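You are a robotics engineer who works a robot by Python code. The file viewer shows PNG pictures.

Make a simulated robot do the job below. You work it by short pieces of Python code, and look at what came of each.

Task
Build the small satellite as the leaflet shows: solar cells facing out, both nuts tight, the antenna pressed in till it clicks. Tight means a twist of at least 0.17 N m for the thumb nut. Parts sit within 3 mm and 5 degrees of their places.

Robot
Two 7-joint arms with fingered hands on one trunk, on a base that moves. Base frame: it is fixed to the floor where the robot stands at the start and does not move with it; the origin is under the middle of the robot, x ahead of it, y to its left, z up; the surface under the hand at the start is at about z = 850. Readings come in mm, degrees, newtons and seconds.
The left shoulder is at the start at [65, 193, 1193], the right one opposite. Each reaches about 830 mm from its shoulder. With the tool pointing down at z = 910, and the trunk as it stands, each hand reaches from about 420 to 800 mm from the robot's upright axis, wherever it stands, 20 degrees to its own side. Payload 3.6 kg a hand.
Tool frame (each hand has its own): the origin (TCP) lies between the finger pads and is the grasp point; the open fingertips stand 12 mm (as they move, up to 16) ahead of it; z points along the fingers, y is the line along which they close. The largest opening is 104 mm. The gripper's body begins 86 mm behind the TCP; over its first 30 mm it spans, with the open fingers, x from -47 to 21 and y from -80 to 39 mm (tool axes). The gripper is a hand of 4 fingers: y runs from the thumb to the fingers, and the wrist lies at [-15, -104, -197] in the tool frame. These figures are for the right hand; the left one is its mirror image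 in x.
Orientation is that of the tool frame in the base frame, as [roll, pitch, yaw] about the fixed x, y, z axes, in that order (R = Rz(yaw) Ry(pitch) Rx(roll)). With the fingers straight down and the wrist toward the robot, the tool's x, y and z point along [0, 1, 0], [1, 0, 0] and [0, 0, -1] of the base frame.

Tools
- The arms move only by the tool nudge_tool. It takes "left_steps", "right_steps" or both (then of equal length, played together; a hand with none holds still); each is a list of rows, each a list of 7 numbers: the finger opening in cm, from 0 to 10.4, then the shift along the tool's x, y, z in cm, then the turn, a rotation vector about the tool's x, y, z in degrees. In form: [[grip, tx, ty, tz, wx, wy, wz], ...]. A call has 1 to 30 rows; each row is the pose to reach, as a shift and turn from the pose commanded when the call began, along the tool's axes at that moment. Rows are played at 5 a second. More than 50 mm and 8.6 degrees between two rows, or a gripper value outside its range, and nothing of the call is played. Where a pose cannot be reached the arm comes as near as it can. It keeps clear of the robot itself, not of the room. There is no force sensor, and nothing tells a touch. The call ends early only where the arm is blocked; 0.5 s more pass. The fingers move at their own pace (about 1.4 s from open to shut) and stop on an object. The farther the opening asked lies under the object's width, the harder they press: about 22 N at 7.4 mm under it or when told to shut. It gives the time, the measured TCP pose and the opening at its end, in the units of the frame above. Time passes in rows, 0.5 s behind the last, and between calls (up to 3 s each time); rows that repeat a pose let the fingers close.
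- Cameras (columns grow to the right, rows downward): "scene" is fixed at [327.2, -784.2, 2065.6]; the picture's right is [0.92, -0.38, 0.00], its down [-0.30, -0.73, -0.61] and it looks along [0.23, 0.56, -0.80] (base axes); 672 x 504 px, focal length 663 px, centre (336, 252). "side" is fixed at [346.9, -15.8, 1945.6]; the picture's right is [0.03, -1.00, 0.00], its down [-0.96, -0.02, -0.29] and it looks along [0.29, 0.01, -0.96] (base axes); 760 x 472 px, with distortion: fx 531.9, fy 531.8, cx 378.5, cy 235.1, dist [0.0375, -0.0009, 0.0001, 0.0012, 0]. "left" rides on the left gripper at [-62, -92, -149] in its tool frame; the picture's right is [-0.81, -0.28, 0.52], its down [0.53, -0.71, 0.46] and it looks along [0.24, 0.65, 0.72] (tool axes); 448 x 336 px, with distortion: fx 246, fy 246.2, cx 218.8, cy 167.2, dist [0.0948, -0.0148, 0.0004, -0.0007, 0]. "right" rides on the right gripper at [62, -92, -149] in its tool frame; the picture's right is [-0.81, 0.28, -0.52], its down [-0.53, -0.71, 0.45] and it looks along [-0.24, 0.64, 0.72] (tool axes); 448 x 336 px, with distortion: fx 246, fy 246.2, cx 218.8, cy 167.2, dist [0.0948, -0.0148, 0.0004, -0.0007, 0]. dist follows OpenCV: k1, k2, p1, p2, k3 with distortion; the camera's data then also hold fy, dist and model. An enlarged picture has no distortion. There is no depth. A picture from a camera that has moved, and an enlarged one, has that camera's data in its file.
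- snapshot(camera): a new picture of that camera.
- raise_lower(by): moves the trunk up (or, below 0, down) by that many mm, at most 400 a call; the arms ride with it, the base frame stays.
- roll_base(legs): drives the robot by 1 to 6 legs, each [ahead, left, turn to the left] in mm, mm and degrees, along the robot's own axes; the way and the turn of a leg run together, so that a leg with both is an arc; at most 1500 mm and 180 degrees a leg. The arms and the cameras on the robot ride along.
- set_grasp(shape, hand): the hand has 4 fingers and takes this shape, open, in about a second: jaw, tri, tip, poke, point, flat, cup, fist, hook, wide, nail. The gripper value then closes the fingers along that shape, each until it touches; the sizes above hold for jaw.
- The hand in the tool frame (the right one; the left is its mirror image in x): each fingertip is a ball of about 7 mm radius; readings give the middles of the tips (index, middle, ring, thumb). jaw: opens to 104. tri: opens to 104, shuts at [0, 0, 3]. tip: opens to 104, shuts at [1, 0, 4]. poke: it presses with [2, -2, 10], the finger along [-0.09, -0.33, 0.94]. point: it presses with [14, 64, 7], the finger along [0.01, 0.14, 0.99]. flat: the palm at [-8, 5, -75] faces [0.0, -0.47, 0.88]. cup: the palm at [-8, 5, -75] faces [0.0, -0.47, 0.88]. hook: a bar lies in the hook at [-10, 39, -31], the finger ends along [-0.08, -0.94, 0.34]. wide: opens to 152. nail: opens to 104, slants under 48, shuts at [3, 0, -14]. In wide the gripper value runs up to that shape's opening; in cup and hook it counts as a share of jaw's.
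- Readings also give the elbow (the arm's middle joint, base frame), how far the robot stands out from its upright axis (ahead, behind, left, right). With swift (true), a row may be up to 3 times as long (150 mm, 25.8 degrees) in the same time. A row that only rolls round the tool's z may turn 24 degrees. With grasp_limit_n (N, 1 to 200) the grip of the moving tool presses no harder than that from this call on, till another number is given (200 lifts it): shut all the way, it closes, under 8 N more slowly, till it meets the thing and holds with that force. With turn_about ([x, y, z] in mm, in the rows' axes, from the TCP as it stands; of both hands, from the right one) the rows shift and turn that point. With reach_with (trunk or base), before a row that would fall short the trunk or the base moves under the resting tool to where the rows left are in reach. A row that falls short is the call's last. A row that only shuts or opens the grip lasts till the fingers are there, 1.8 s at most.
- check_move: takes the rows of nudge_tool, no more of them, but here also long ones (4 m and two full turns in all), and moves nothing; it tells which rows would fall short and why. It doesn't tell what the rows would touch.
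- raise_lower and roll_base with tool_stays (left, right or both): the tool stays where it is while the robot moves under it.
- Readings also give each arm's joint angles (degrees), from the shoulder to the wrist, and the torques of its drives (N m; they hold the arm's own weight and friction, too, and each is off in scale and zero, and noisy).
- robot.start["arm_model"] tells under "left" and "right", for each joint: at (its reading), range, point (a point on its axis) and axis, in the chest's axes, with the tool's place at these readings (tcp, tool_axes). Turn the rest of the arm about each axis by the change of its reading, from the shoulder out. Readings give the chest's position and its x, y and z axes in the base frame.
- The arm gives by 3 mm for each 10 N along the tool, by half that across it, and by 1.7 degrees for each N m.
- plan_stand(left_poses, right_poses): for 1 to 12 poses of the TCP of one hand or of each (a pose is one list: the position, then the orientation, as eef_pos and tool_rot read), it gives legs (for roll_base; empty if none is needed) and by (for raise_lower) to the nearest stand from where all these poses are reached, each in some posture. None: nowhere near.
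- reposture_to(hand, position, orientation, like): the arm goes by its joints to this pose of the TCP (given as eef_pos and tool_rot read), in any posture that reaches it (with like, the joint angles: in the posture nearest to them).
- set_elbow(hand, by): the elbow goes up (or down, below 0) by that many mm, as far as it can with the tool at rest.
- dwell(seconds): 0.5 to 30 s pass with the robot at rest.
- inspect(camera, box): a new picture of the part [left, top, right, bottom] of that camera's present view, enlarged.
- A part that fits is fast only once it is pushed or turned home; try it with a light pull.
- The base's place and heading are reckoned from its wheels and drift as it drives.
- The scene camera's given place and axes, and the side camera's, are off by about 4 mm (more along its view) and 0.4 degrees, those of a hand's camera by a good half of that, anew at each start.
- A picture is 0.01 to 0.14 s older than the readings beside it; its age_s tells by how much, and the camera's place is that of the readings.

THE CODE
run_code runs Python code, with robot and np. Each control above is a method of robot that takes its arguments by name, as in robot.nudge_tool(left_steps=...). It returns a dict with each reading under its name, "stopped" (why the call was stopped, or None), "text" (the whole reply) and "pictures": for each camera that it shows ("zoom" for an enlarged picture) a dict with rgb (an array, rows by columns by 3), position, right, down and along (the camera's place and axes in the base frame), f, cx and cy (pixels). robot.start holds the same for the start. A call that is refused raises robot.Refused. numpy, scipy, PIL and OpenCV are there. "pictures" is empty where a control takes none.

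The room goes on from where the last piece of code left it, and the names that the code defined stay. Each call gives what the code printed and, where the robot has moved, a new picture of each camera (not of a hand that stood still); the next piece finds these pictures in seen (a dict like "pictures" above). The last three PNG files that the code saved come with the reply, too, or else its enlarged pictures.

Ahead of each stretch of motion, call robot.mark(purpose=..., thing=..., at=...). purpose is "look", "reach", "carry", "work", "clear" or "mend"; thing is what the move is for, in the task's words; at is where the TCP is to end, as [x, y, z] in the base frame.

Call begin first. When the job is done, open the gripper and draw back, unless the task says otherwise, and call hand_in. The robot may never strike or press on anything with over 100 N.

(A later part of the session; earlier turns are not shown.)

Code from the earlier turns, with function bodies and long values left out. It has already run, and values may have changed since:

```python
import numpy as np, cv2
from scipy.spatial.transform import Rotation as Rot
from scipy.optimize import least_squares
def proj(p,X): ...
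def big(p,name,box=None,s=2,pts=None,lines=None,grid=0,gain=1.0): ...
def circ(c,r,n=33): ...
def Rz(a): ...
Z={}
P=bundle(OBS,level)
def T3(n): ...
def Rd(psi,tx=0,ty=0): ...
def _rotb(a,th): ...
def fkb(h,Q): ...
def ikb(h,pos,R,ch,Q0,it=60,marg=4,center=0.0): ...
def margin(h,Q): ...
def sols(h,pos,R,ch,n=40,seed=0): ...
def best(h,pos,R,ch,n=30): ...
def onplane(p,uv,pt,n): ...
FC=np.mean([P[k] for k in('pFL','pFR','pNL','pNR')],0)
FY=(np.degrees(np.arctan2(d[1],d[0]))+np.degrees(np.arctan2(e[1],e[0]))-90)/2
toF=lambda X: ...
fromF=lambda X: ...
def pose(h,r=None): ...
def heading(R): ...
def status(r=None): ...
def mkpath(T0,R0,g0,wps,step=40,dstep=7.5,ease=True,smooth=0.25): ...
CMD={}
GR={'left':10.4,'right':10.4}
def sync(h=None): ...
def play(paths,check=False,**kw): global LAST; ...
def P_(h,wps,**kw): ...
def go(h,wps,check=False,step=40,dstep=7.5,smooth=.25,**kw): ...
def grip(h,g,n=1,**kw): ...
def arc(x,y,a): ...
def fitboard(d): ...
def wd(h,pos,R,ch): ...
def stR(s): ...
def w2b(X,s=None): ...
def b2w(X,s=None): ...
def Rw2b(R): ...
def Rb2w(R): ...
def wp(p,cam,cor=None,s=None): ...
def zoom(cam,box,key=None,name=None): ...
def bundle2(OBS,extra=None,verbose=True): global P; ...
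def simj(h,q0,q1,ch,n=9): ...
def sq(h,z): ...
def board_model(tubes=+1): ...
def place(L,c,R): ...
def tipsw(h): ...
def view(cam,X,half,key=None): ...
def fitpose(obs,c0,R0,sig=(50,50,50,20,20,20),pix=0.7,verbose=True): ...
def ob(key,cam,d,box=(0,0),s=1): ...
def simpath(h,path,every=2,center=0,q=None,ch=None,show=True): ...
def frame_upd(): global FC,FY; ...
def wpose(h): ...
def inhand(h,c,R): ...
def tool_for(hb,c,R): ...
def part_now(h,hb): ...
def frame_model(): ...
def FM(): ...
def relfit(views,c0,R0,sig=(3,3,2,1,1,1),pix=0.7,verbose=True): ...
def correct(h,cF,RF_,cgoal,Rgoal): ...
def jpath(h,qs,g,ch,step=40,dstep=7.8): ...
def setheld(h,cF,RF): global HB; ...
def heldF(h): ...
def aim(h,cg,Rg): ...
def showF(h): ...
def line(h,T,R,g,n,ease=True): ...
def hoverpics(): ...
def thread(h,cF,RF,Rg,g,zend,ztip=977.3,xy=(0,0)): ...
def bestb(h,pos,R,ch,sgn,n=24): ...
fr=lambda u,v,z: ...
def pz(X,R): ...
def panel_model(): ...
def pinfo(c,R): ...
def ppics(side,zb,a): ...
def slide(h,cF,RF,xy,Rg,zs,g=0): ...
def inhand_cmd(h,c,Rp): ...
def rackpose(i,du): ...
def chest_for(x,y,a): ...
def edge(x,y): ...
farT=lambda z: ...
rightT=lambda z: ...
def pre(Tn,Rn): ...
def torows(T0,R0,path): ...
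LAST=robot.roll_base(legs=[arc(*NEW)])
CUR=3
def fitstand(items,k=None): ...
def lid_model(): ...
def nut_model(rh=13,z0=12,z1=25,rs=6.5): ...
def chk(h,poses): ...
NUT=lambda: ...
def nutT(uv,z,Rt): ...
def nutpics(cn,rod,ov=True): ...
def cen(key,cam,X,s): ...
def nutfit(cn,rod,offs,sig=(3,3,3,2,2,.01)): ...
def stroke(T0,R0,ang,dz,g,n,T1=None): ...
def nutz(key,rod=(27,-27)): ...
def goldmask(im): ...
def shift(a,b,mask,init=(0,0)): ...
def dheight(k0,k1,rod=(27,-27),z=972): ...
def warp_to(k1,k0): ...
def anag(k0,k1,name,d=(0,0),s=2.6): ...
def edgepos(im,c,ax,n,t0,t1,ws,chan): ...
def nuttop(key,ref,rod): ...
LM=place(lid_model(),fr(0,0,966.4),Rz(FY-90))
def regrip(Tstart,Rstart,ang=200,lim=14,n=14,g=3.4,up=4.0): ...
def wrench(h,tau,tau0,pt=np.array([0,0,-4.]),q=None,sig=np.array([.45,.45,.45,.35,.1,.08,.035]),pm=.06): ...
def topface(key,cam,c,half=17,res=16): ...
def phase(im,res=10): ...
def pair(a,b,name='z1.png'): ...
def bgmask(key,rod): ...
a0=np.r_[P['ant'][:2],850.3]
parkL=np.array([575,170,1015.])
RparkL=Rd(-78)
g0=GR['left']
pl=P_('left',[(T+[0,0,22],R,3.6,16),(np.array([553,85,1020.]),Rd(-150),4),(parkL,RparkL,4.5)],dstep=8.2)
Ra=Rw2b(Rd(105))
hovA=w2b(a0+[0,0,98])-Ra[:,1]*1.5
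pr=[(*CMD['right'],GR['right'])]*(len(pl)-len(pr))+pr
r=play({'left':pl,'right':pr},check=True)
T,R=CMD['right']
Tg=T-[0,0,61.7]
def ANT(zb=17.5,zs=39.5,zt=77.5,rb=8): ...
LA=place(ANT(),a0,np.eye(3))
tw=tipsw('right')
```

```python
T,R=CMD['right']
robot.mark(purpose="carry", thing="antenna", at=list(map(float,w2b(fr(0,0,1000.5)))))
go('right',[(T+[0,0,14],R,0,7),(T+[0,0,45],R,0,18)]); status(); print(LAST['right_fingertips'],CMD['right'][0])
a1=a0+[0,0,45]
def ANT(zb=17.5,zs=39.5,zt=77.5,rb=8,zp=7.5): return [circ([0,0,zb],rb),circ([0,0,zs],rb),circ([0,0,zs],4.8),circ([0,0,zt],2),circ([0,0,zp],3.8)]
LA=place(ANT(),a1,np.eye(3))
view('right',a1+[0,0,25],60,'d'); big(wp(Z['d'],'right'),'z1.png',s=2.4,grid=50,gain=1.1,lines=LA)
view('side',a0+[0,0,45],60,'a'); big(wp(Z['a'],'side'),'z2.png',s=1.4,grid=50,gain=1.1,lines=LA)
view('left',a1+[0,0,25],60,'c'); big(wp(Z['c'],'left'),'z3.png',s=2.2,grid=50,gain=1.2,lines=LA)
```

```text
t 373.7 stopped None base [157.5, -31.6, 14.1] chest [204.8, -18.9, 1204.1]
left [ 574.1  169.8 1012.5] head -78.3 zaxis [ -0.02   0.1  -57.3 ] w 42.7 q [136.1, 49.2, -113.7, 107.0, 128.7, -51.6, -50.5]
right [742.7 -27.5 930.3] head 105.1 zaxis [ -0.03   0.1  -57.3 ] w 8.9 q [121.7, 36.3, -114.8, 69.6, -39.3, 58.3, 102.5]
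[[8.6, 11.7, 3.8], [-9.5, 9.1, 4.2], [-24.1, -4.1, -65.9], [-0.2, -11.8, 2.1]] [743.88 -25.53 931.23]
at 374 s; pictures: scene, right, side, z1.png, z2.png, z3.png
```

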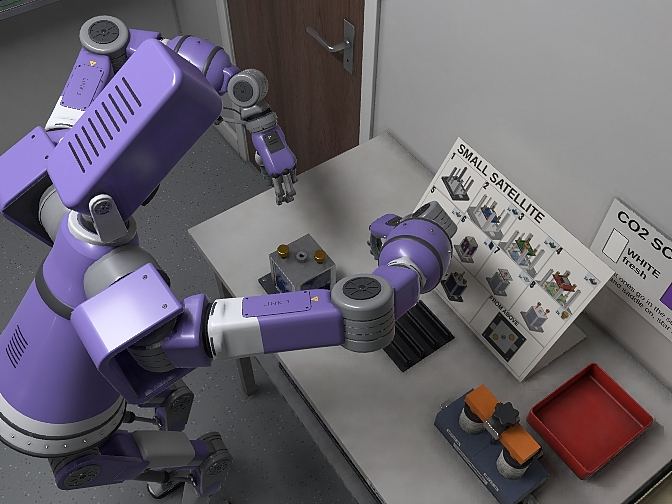

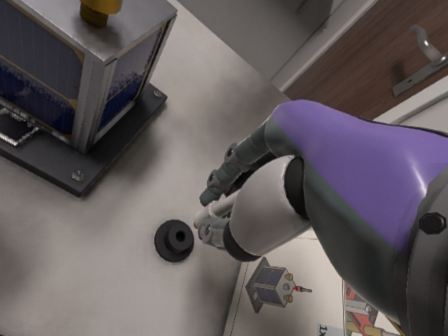

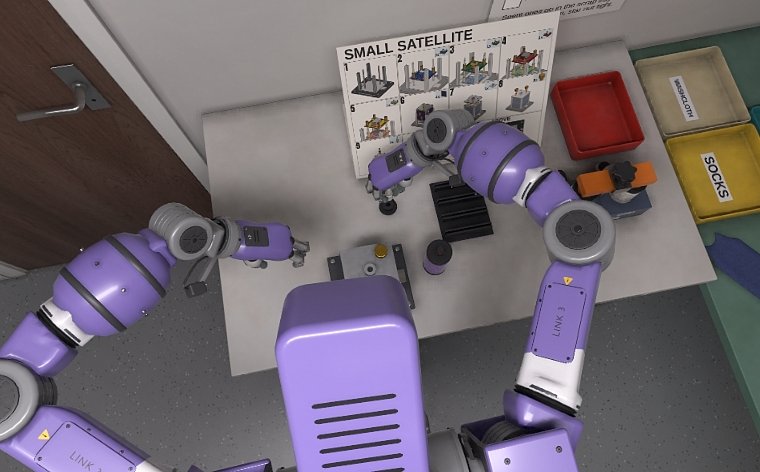

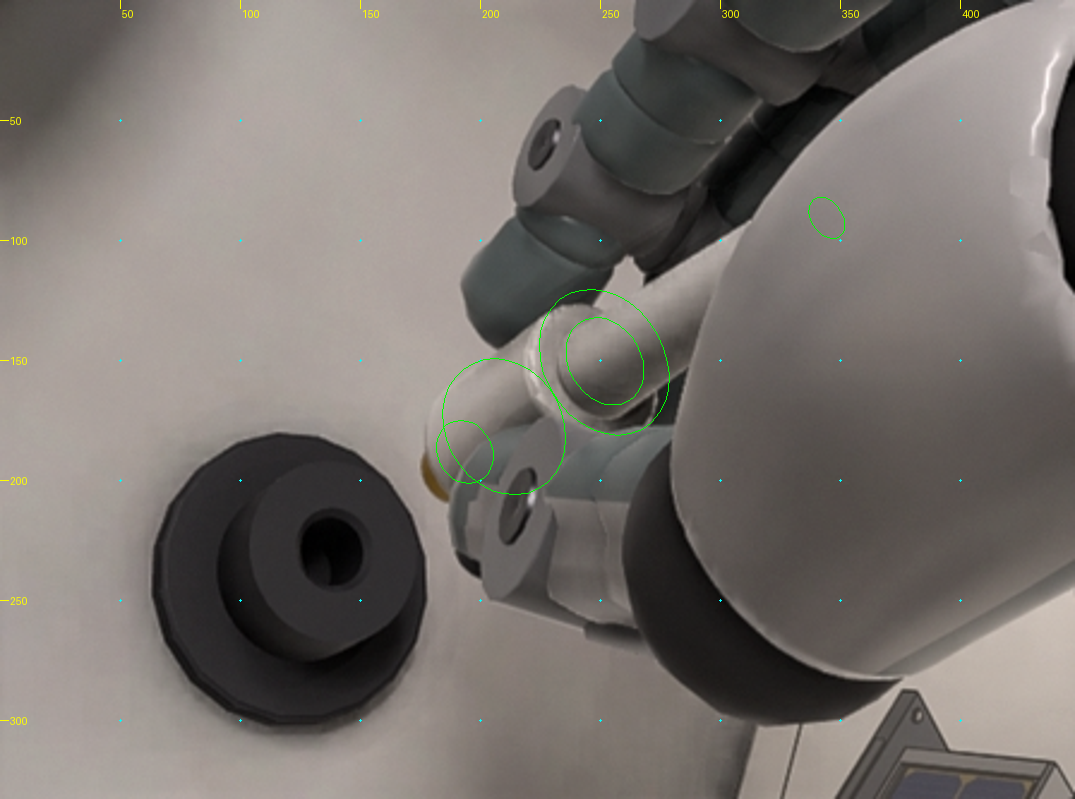

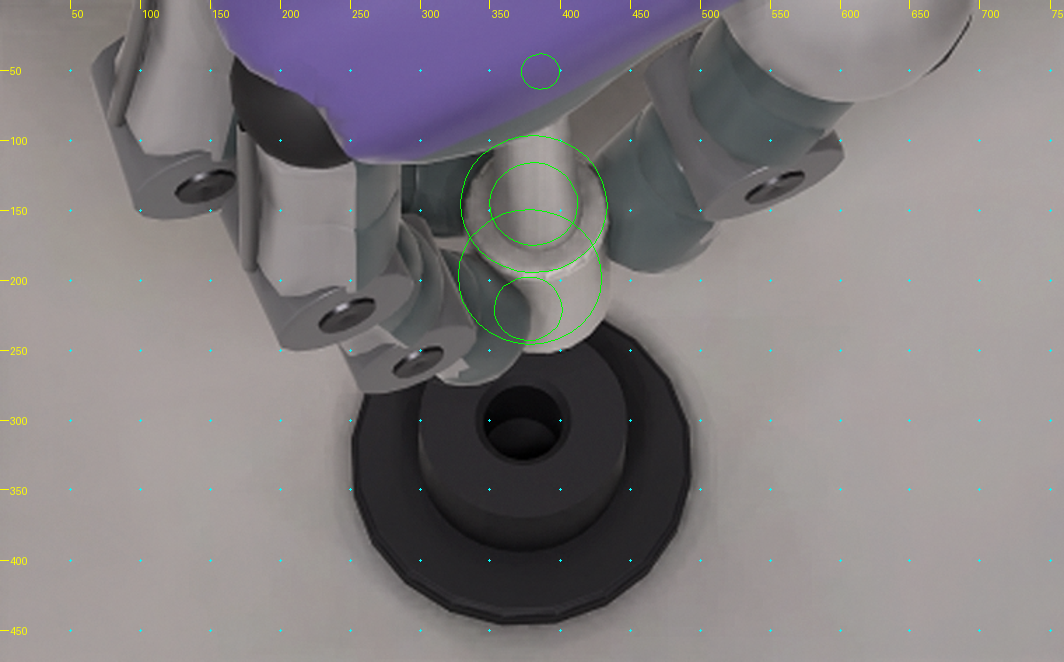

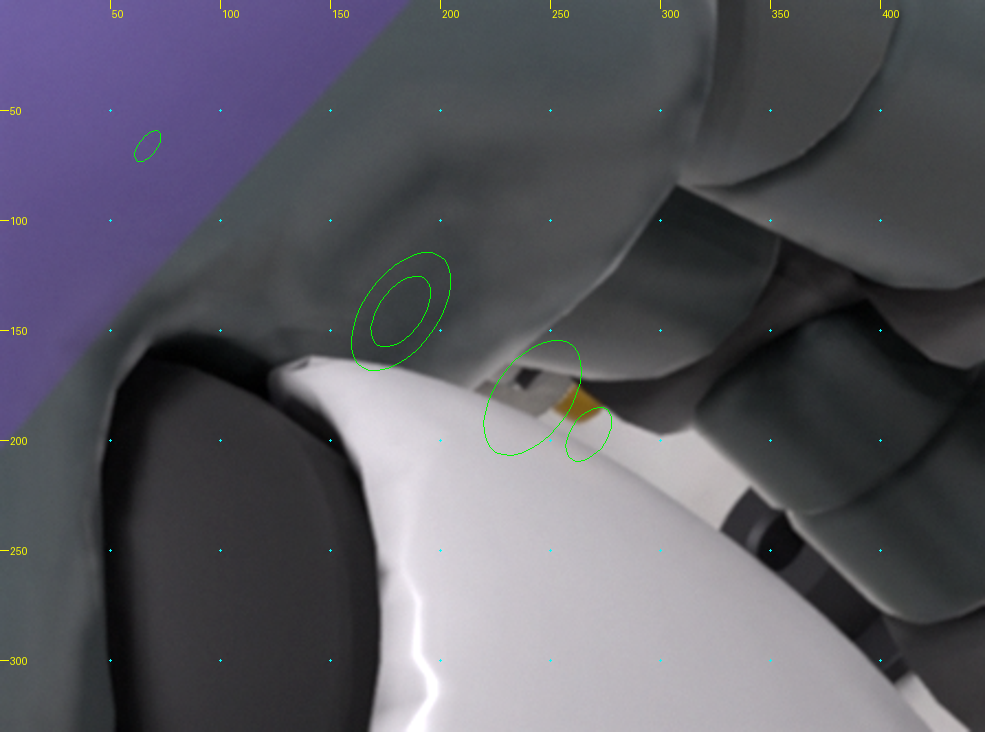

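```python
T,R=CMD['right']
Rp=Rw2b(Rd(98)); SOCK=np.array([-0.6,-1.1])
Tf=w2b(fr(*SOCK,1018.5))-Rp[:,1]*0.5
wps=[(np.array([715,-20,1010.]),Rd(103),0),(np.array([645,-6,1037.]),Rd(100),0),(Tf+[3,0,16],Rp,0,30),(Tf,Rp,0,12)]
pth=P_('right',wps); 
for p_ in pth: print(((b2w(p_[0])-FC)@Rz(FY)).round(0),end=' ')
r=play({'right':pth},check=True)
if 'every row is in reach' in r['text']:
    play({'right':pth}); status(); print(LAST['right_fingertips'],CMD['right'][0])
    ca=fr(*SOCK,1018.5-36.3); LA=place(ANT(),ca,np.eye(3))+[circ(fr(*SOCK,981.9),11),circ(fr(*SOCK,981.9),5.5)]
    def antpics(LA=None):
        X=fr(0,0,1000)
        view('right',X,60,'d'); big(wp(Z['d'],'right'),'z1.png',s=2.6,grid=50,gain=1.1,lines=LA)
        view('side',X,60,'a'); big(wp(Z['a'],'side'),'z2.png',s=1.6,grid=50,gain=1.1,lines=LA)
        view('left',X,60,'c'); big(wp(Z['c'],'left'),'z3.png',s=2.6,grid=50,gain=1.3,lines=LA)
    antpics(None)
```

```text
[153. -69. 951.] [139. -63. 986.] [ 117.  -53. 1012.] [  88.  -40. 1028.] [  57.  -26. 1035.] [  30.  -14. 1035.] [  10.   -6. 1032.] [   0.   -2. 1024.] [  -1.   -2. 1019.] 9 rows: every row is in reach
right fingertips at the last pose, as now bent (base frame): [[561.0, 16.0, 1015.0], [579.0, 16.0, 1015.0], [597.0, 6.0, 1085.0], [573.0, -5.0, 1017.0]]
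t 375.8 stopped None base [157.5, -31.6, 14.1] chest [204.8, -18.9, 1204.0]
left [ 574.   169.8 1012.7] head -78.3 zaxis [ -0.02   0.1  -57.3 ] w 42.7 q [136.2, 49.2, -113.6, 107.1, 128.7, -51.6, -50.5]
right [ 571.4    8.  1018.6] head 98.4 zaxis [ -0.04   0.3  -57.3 ] w 8.6 q [149.1, 46.4, -126.6, 120.4, -54.5, 36.0, 146.4]
[[8.1, 10.9, 3.8], [-9.5, 9.1, 4.2], [-24.1, -4.1, -65.9], [0.1, -11.4, 1.5]] [ 572.23    7.61 1018.73]
at 376 s; pictures: scene, right, side, z1.png, z2.png, z3.png
```

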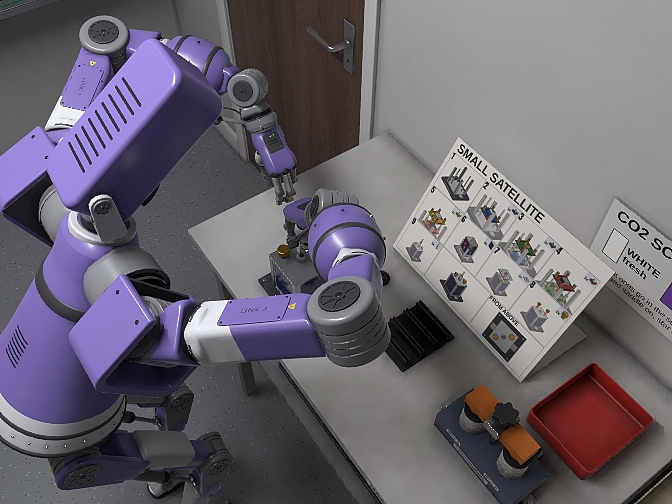

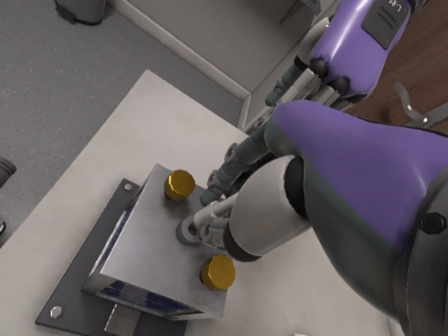

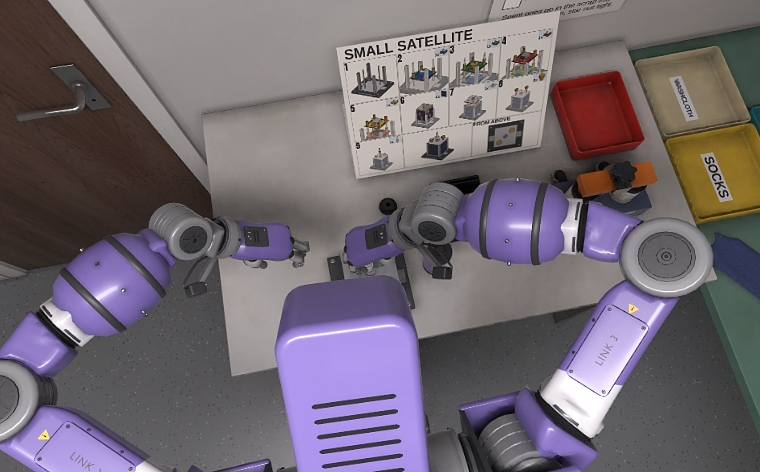

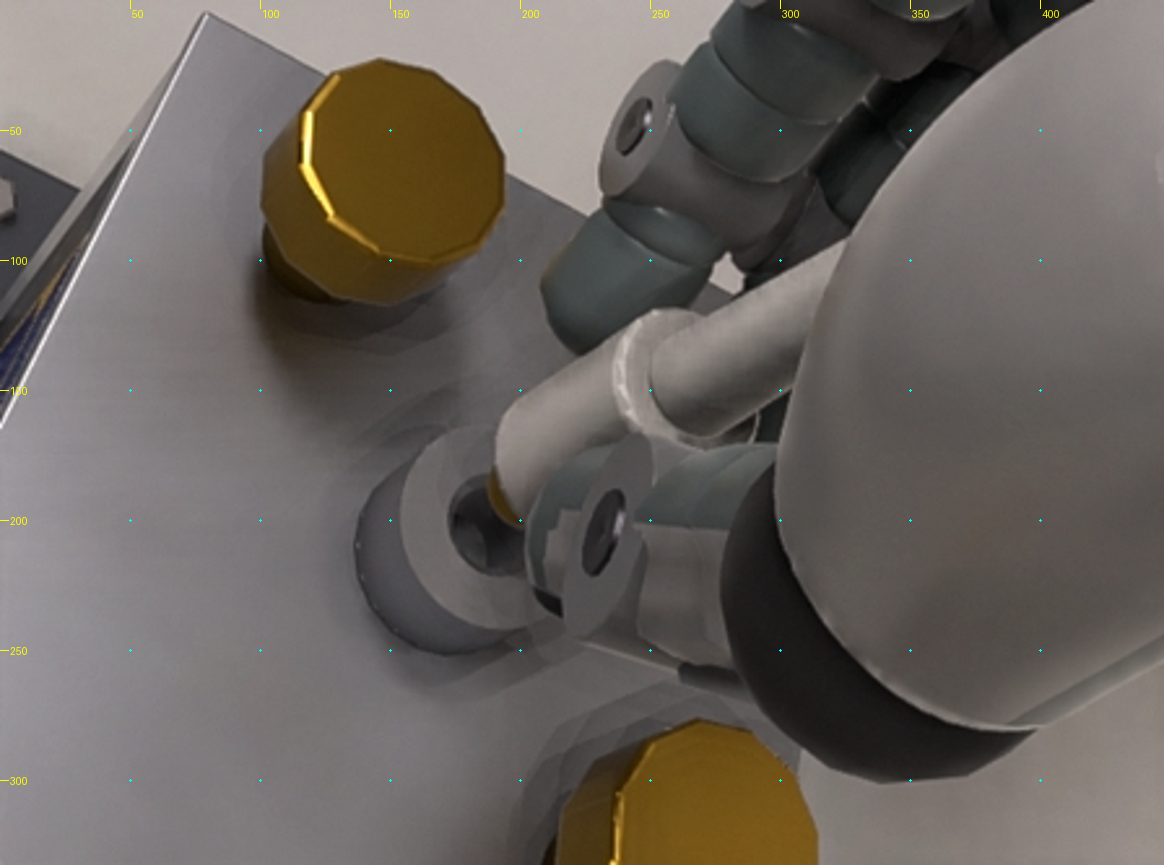

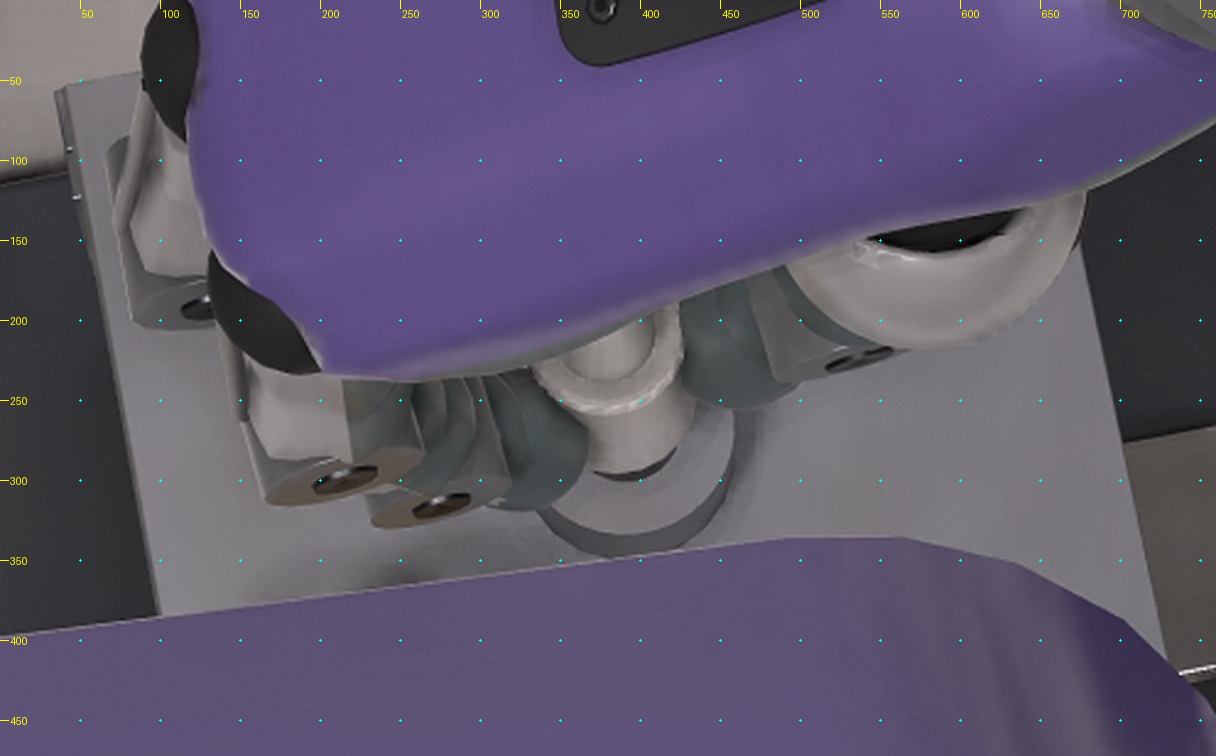

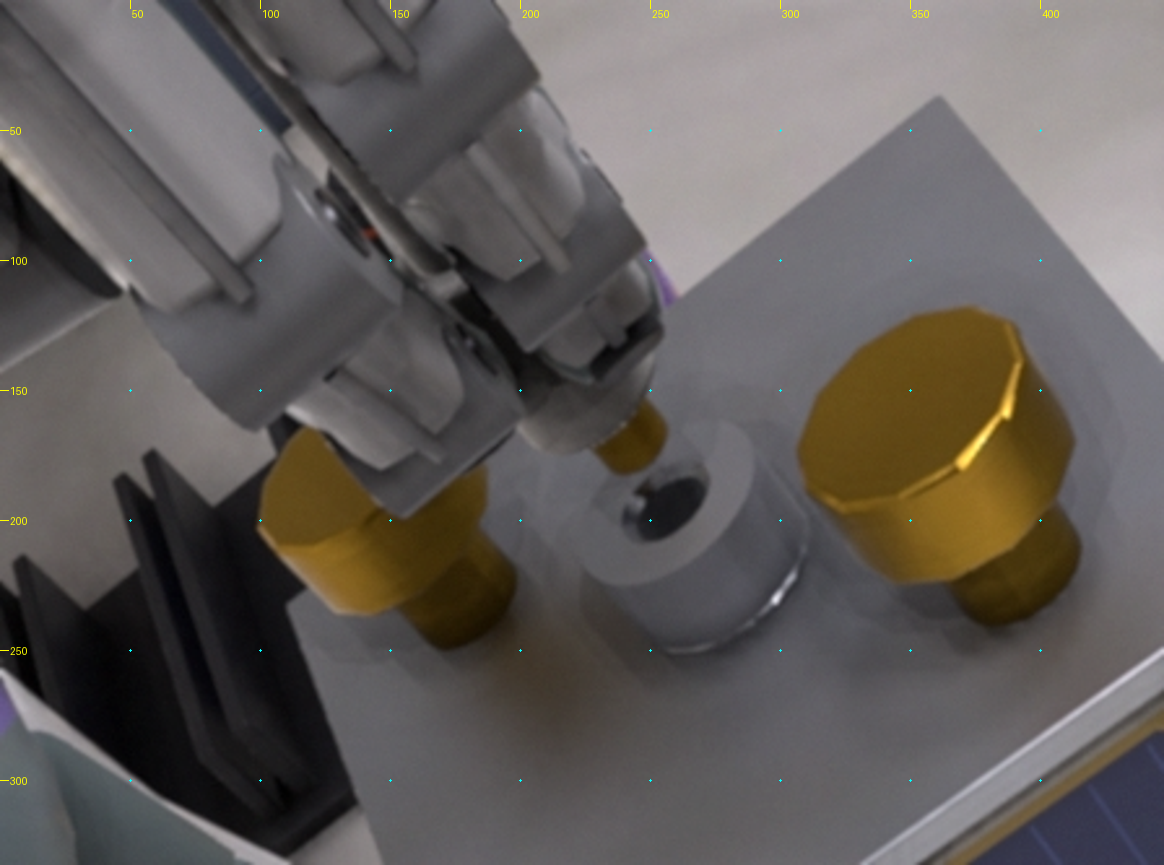

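```python
def antfit(obs,z0=999.7,geom=None):
    t=np.linspace(0,2*np.pi,181); ring=np.c_[np.cos(t),np.sin(t),0*t]
    cams={k:wp(Z[k],cam) for k,(cam,s,d) in obs.items()}; keys=list(obs)
    def circles(x):
        R=Rot.from_rotvec(np.radians([x[3],x[4],0])).as_matrix(); c=np.array([x[0],x[1],x[2]])
        A=lambda z,r: c+(ring*r+[0,0,z])@R.T
        B=lambda r: np.r_[x[5:7],981.9]+ring*r
        return {'boss':B(x[7]),'sock':B(x[8]),'bb':A(0,x[9]),'sh':A(x[10],x[9]),'cone':A(x[10],x[11]),'plug':A(-x[12],x[13]),'tip':A(60,1.8)}
    x0=np.r_[SOCK,z0,0,0,SOCK,11,5.4,8,22,4.8,9,3.8,np.zeros(2*len(keys))]
    sg=np.r_[5,5,5,8,8,1,1,.4,.5,.4,2,.5,3,.5,[25]*(2*len(keys))]
    if geom is not None: x0[7:14]=geom; sg[7:14]=.05
    for i,k in enumerate(keys):
        if obs[k][0] in('side','scene'): sg[14+2*i:16+2*i]=2.5
    def res(x,show=False):
        C=circles(x); r=[]
        for i,k in enumerate(keys):
            cam,s,d=obs[k]
            for n,pts in d.items():
                q=(proj(cams[k],C[n]@Rz(FY).T+FC)+x[14+2*i:16+2*i])*s; e=[]
                for p in pts:
                    j=np.argmin(np.hypot(*(q[:-1]-p).T)); tg=q[j+1]-q[j-1 if j else -2]; nrm=np.array([-tg[1],tg[0]])/np.hypot(*tg); e.append((p-q[j])@nrm/2.5)
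                r+=e
                if show: print(k,n,np.round(np.array(e)*2.5,0))
        return np.r_[r,(x-x0)/sg]
    o=least_squares(res,x0,loss='soft_l1',x_scale=np.minimum(sg,3)); x=o.x; res(x,True)
    sd=np.sqrt(np.diag(np.linalg.inv(o.jac.T@o.jac)))
    R=Rot.from_rotvec(np.radians([x[3],x[4],0])).as_matrix()
    print('body bottom',x[:3],'tilt',x[3:5],'socket',x[5:7],'geom',x[7:14],'cam',x[14:],'\nsd',sd[:14]); print('plug tip - socket',x[:3]-R[:,2]*x[12]-np.r_[x[5:7],981.9])
    return x,R
obs={'d':('right',2.6,{'boss':[(400,520),(410,570),(445,608),(500,628),(420,455),(470,427)],'sock':[(449,515),(460,555),(495,575),(462,482)],'bb':[(496,450),(503,490),(520,517),(505,412)],'sh':[(612,370),(665,308),(625,420),(757,425)],'cone':[(652,378),(665,410),(705,434),(668,342)],'plug':[(488,485),(497,513),(515,527)]}),
     'a':('side',1.6,{'boss':[(734,430),(700,505),(630,535),(570,517)],'sock':[(630,481),(660,471),(677,450),(598,474)],'bb':[(620,474),(660,461),(688,430),(590,470)],'sh':[(600,415),(545,392),(660,395),(684,350)],'cone':[(603,379),(640,362),(652,335),(568,362)]}),
     'c':('left',2.6,{'boss':[(630,584),(700,555),(750,490),(752,450),(720,422),(585,565)],'sock':[(622,515),(640,541),(690,517),(709,480),(690,462),(650,477)],'plug':[(625,475),(650,463),(667,433),(605,466)],'bb':[(560,452),(600,445),(640,405),(655,365),(525,435)]})}
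xa,Ran=antfit(obs)
view('scene',fr(0,0,1015),70,'b'); cA_=fr(*xa[:3]); RA_=Rz(FY)@Ran
big(wp(Z['b'],'scene'),'z1.png',s=1.6,grid=50,gain=1.3,lines=place([circ([0,0,0],8),circ([0,0,22],8),circ([0,0,60],2),circ([0,0,-xa[12]],3.8)],cA_,RA_))
```

```text
d boss [-1.  3.  1.  2. -0.  1.]
d sock [-2. -1.  0.  2.]
d bb [-3. -2. -2.  2.]
d sh [ 4. -0.  6.  2.]
d cone [-4. -4.  2.  1.]
d plug [ -1. -21.  -4.]
a boss [-2. -1.  1. -1.]
a sock [1. 1. 1. 2.]
a bb [-1. -5. -8.  1.]
a sh [ 0. -1.  3. -0.]
a cone [-0.  0.  2. -2.]
c boss [-1.  0.  1. -1. -2.  0.]
c sock [ 1. -1. -3. -1. -1. -1.]
c plug [  7. -12.   6.  28.]
c bb [-3.  5.  5.  4. -1.]
body bottom [ -1.79  -0.91 999.35] tilt [-3.95  3.15] socket [-0.89 -1.11] geom [10.93  5.44  8.09 22.23  4.55 13.9   3.42] cam [  0.52  11.28  -0.52   0.43  -3.44 -11.69] 
sd [0.43 0.47 0.38 0.81 0.7  0.42 0.4  0.1  0.12 0.12 0.59 0.14 1.44 0.65]
plug tip - socket [-1.67 -0.76  3.6 ]
at 376 s; pictures: z1.png
```

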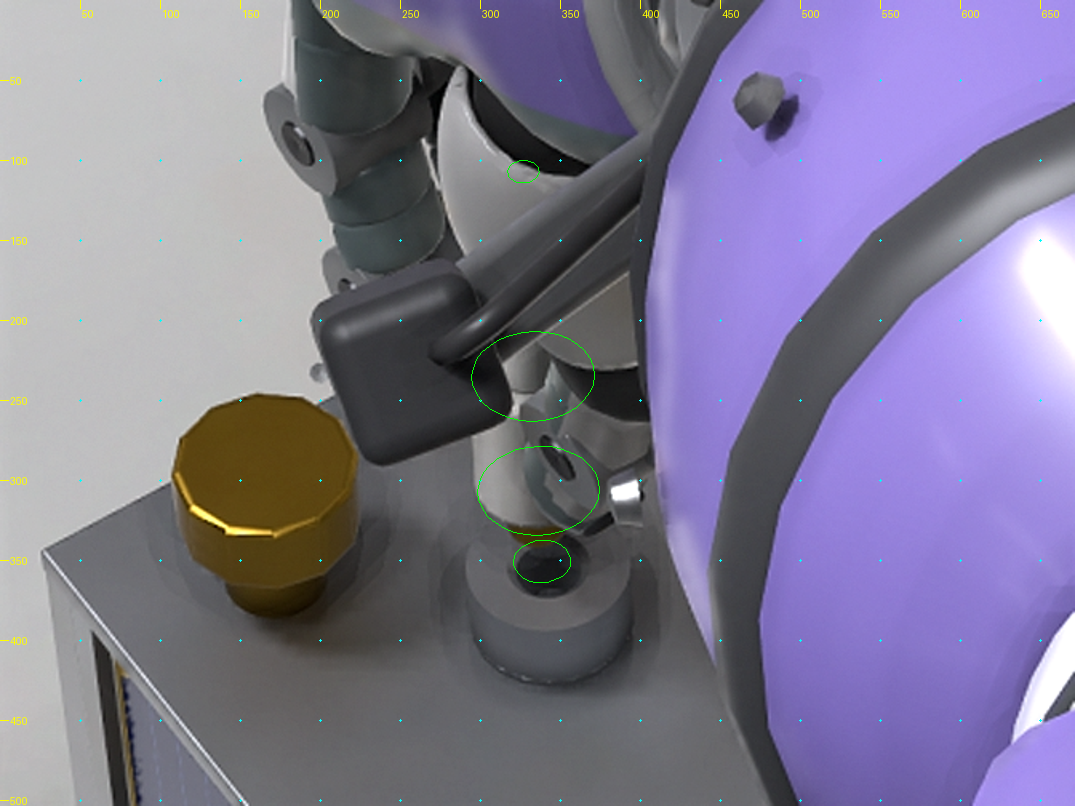

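```python
def antfit(obs,z0=999.7,geom=None,tilt=(0,0),off=None):
    t=np.linspace(0,2*np.pi,181); ring=np.c_[np.cos(t),np.sin(t),0*t]
    cams={k:wp(Z[k],cam) for k,(cam,s,d) in obs.items()}; keys=list(obs)
    def circles(x):
        R=Rot.from_rotvec(np.radians([x[3],x[4],0])).as_matrix(); c=np.array([x[0],x[1],x[2]])
        A=lambda z,r: c+(ring*r+[0,0,z])@R.T
        B=lambda r: np.r_[x[5:7],981.9]+ring*r
        return {'boss':B(x[7]),'sock':B(x[8]),'bb':A(0,x[9]),'sh':A(x[10],x[9]),'cone':A(x[10],x[11]),'plug':A(-x[12],x[13])}
    x0=np.r_[SOCK,z0,tilt,SOCK,11,5.4,8,22,4.6,8.5,3.8,np.zeros(2*len(keys))]
    sg=np.r_[5,5,5,8,8,1,1,.4,.5,.4,2,.5,2,.4,[25]*(2*len(keys))]
    if geom is not None: x0[7:14]=geom; sg[7:14]=.05
    for i,k in enumerate(keys):
        if obs[k][0] in('side','scene'): sg[14+2*i:16+2*i]=2.5
    def res(x,show=False,only=None):
        C=circles(x); r=[]
        for i,k in enumerate(keys):
            cam,s,d=obs[k]
            for n,pts in d.items():
                if only and n not in only: continue
                q=(proj(cams[k],C[n]@Rz(FY).T+FC)+x[14+2*i:16+2*i])*s; e=[]
                ok=np.ones(180,bool)
                if n in('plug','bb'):
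                    v=(cams[k]['position']-FC)@Rz(FY)-C[n].mean(0); ok=ring[:-1,:2]@(v[:2]/np.hypot(*v[:2]))>-0.25
                for p in pts:
                    j=np.argmin(np.hypot(*(q[:-1]-p).T)+1e3*~ok); tg=q[j+1]-q[j-1 if j else -2]; nrm=np.array([-tg[1],tg[0]])/np.hypot(*tg); e.append((p-q[j])@nrm/2.5)
                r+=e
                if show: print(k,n,np.round(np.array(e)*2.5,0),end='; ')
        return np.r_[r,(x-x0)/sg]
    o=least_squares(lambda x:res(x,only=('boss','sock')),x0,x_scale=np.minimum(sg,3))
    o=least_squares(res,o.x,loss='soft_l1',x_scale=np.minimum(sg,3)); x=o.x; res(x,True)
    sd=np.sqrt(np.diag(np.linalg.inv(o.jac.T@o.jac)))
    R=Rot.from_rotvec(np.radians([x[3],x[4],0])).as_matrix()
    print('\nbody bottom',x[:3],'tilt',x[3:5],'socket',x[5:7],'geom',x[7:14],'cam',x[14:],'\nsd',sd[:14]); print('plug tip - socket',x[:3]-R[:,2]*x[12]-np.r_[x[5:7],981.9])
    return x,R
obs['b']=('scene',1.6,{'boss':[(466,575),(490,617),(548,631),(610,608),(630,570)],'sock':[(548,597),(516,580),(581,572)],'bb':[(475,490),(490,519),(530,528)],'plug':[(515,538),(540,547),(562,535)]})
xa,Ran=antfit(obs,tilt=(-3,2))
cA_=fr(*xa[:3]); RA_=Rz(FY)@Ran
def antlines(x,R): return place([circ([0,0,0],x[9]),circ([0,0,x[10]],x[9]),circ([0,0,x[10]],x[11]),circ([0,0,45],3.7),circ([0,0,60],2),circ([0,0,-x[12]],x[13])],fr(*x[:3]),Rz(FY)@R)+[circ(fr(*x[5:7],981.9),x[7]),circ(fr(*x[5:7],981.9),x[8])]
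def showfit(k,cam,i,x,R,name,s):
    p=wp(Z[k],cam); p['cx']+=x[14+2*i]; p['cy']+=x[15+2*i]; big(p,name,s=s,gain=1.3,lines=antlines(x,R))
showfit('d','right',0,xa,Ran,'z1.png',2.4); showfit('c','left',2,xa,Ran,'z2.png',2.4)
```

```text
d boss [-1.  2. -0.  1. -0.  2.]; d sock [-2. -1.  0.  3.]; d bb [-1. -0.  0.  2.]; d sh [ 4. -1.  4.  1.]; d cone [-4. -5.  2.  2.]; d plug [1. 1. 1.]; a boss [-1. -1.  1. -2.]; a sock [1. 2. 2. 2.]; a bb [-1. -1. -1. -1.]; a sh [ 0.  1.  1. -2.]; a cone [-0. -0.  1. -0.]; c boss [-1.  0.  0. -2. -2.  0.]; c sock [ 2. -1. -3. -1. -2. -1.]; c plug [-2.  0.  1. -0.]; c bb [-6.  1.  1.  1. -1.]; b boss [1. 4. 1. 1. 0.]; b sock [ 0. -3. -6.]; b bb [-1.  2. -2.]; b plug [-3. -1. -0.]; 
body bottom [ -1.65   0.01 999.11] tilt [-1.57  2.2 ] socket [-0.91 -0.91] geom [10.96  5.39  8.03 22.87  4.48  8.8   3.83] cam [  0.28  12.2    0.04   0.23  -3.53 -12.19  -0.89  -2.09] 
sd [0.35 0.37 0.24 0.5  0.51 0.35 0.36 0.1  0.11 0.11 0.51 0.14 0.32 0.18]
plug tip - socket [-1.08  0.68  8.42]
at 376 s; pictures: z1.png, z2.png
```

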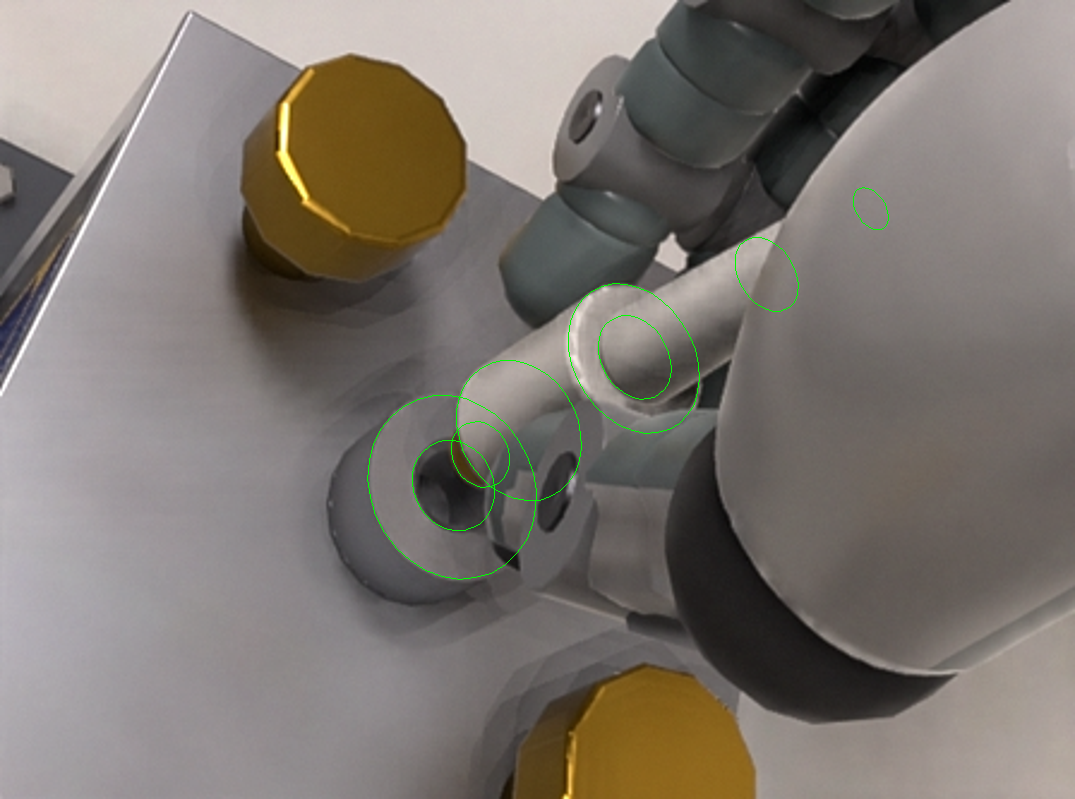

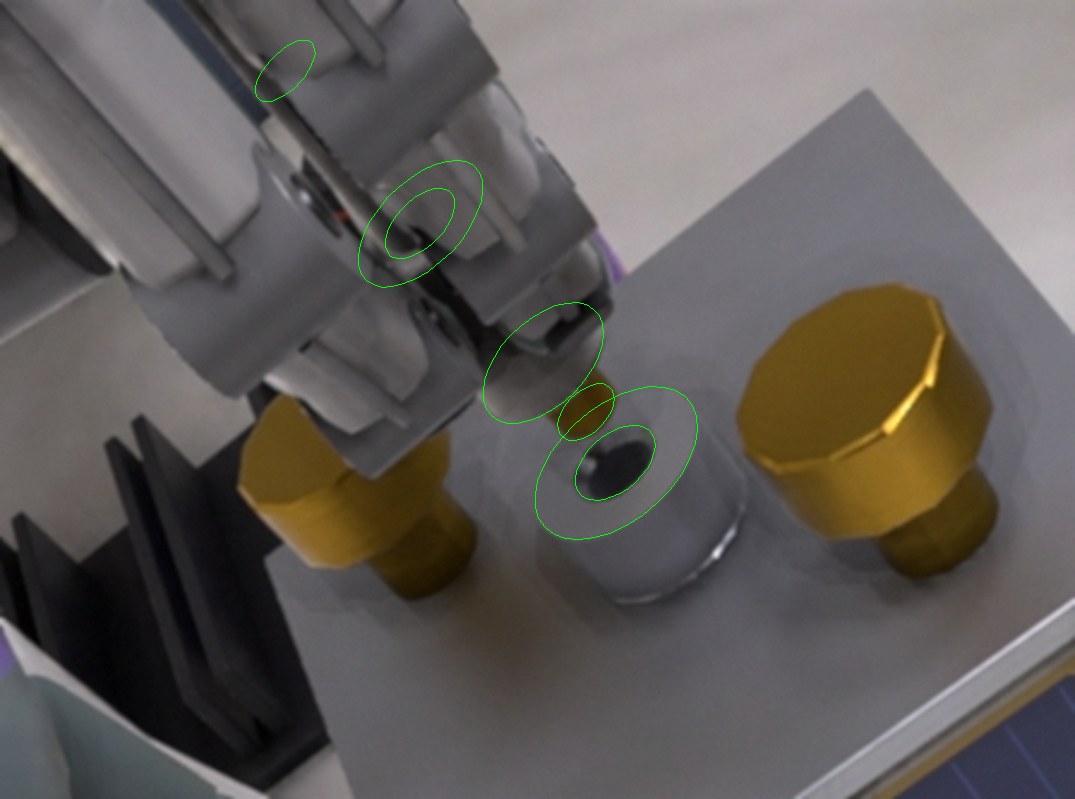

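```python
GEOM=xa[7:14].copy(); SOCK=xa[5:7].copy()
cF=xa[:3].copy(); RF=Ran.copy(); I3=np.eye(3)
w=[(*correct('right',cF,RF,(*SOCK,z),I3),0,st) for z,st in((993.5,2.5),(988,2.5),(981.4,2.5))]
TQ0=np.array(LAST['right_joint torques'])
go('right',w,smooth=0.05,dstep=1.5); status(); print(CMD['right'][0],LAST['right_fingertips'],TQ0,LAST['right_joint torques'])
print(wrench('right',LAST['right_joint torques'],TQ0,pt=np.array([0,0,-15.]),pm=.1))
def antpics(LA=None):
    X=fr(0,0,990)
    view('right',X,45,'d'); big(wp(Z['d'],'right'),'z1.png',s=2.4,grid=50,gain=1.2,lines=LA)
    view('scene',X,50,'b'); big(wp(Z['b'],'scene'),'z2.png',s=1.5,grid=50,gain=1.3,lines=LA)
    view('left',X,45,'c'); big(wp(Z['c'],'left'),'z3.png',s=2.4,grid=50,gain=1.5,lines=LA)
antpics()
```

```text
t 378.1 stopped None base [157.5, -31.6, 14.1] chest [204.5, -18.8, 1204.1]
left [ 573.8  169.9 1012.8] head -78.3 zaxis [  0.08   0.12 -57.3 ] w 42.7 q [136.2, 49.2, -113.6, 107.1, 128.7, -51.6, -50.5]
right [ 572.4    5.9 1002.4] head 98.3 zaxis [  1.69   2.26 -57.23] w 8.0 q [147.9, 47.5, -128.8, 122.3, -58.4, 31.3, 146.5]
[ 572.54    6.19 1000.99] [[8.9, 10.1, 3.2], [-9.5, 9.1, 4.2], [-24.1, -4.1, -65.9], [-0.4, -11.2, 2.2]] [11.19 -3.82  6.01 -0.2   0.5  -0.44  0.06] [10.66, -3.52, 4.8, 0.16, 0.09, -0.28, 0.1]
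(array([ 0.81, -0.25, -3.26,  0.  , -0.07, -0.17]), array([0.57, 0.79, 1.1 , 0.1 , 0.1 , 0.08]), array([7.96]))
at 378 s; pictures: scene, right, side, z1.png, z2.png, z3.png
```

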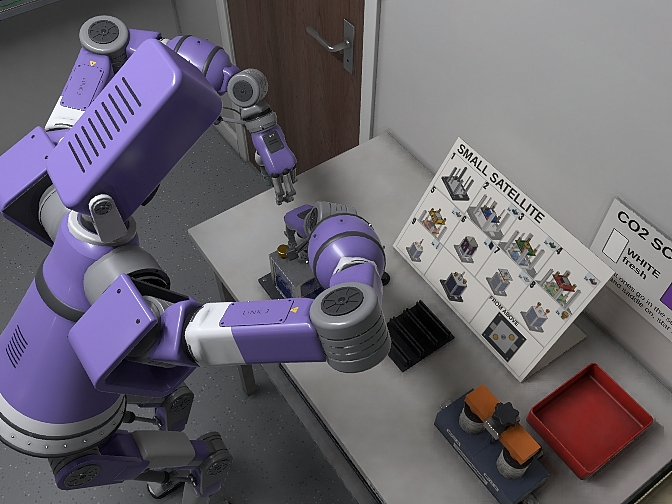

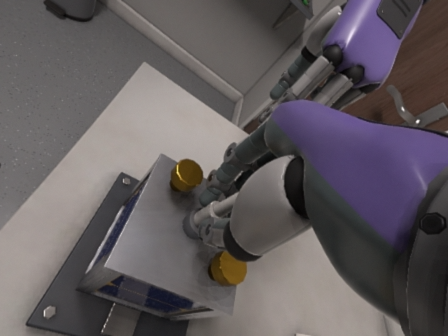

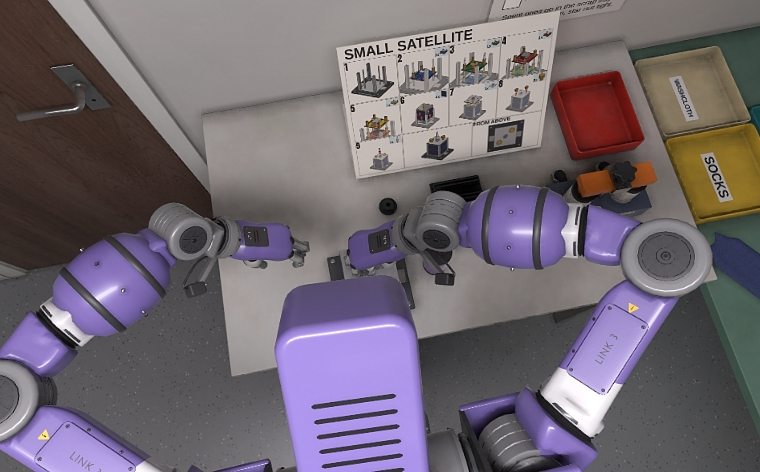

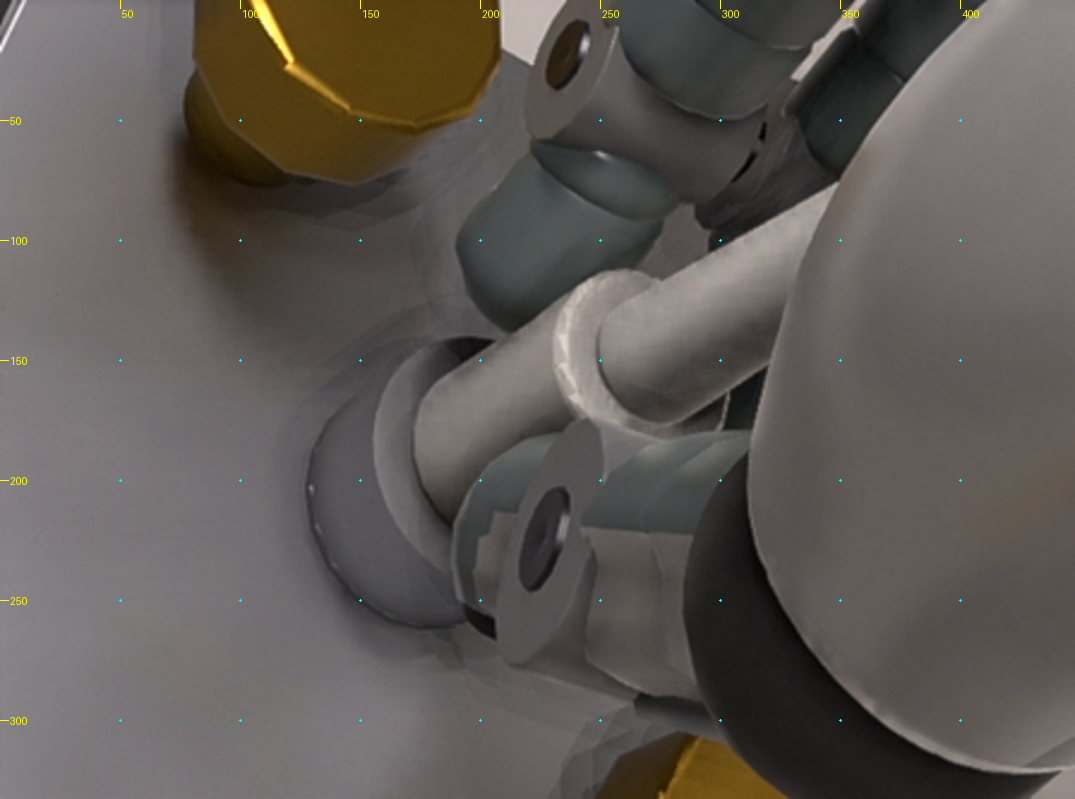

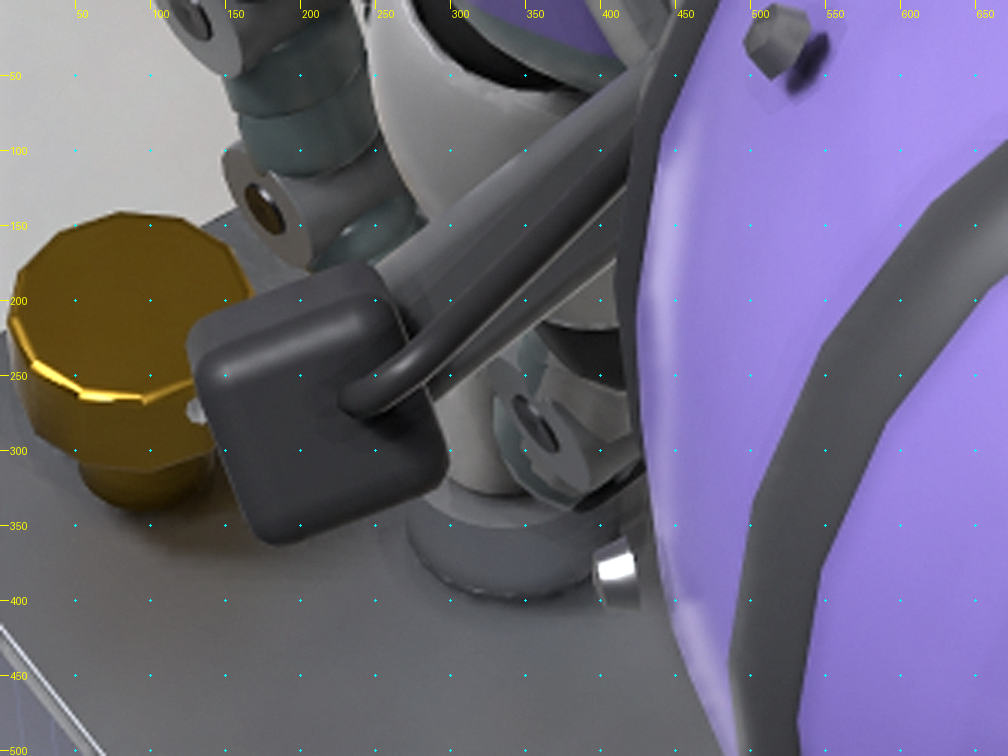

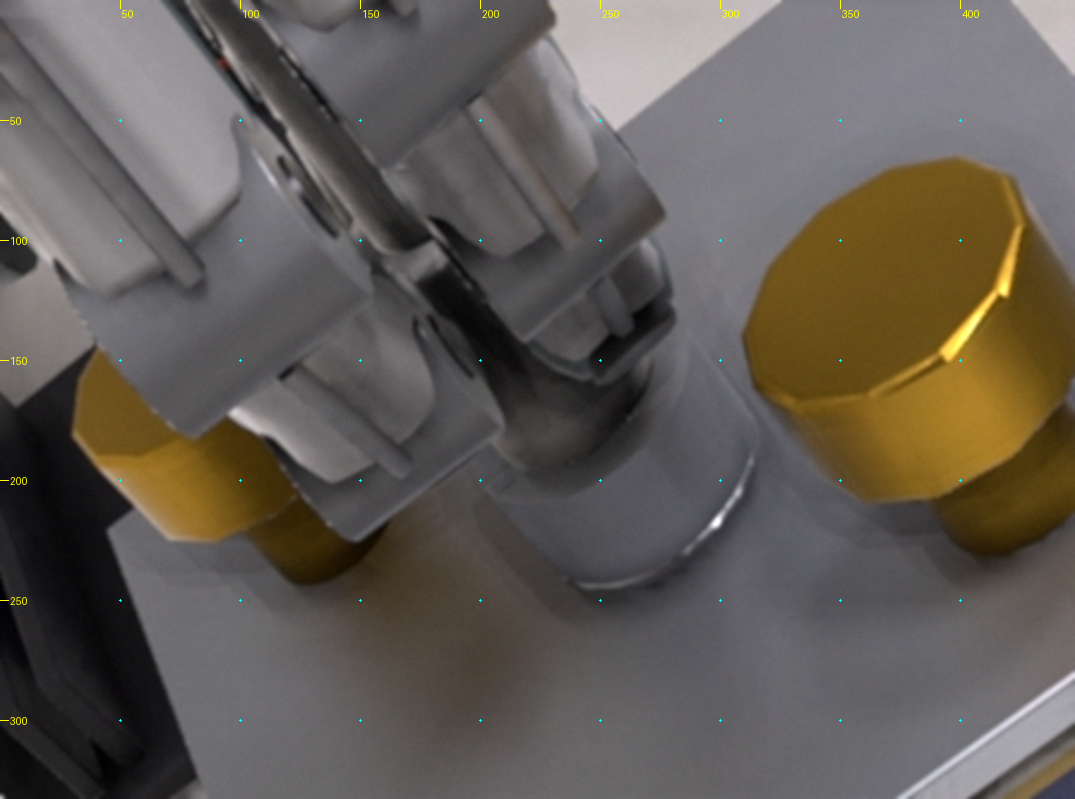

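```python
antpics()
Z0={k:Z[k] for k in 'bcd'}
import os; print(os.getcwd())
```

```text
/workdir/runs/start0
at 378 s; pictures: z1.png, z2.png, z3.png
```

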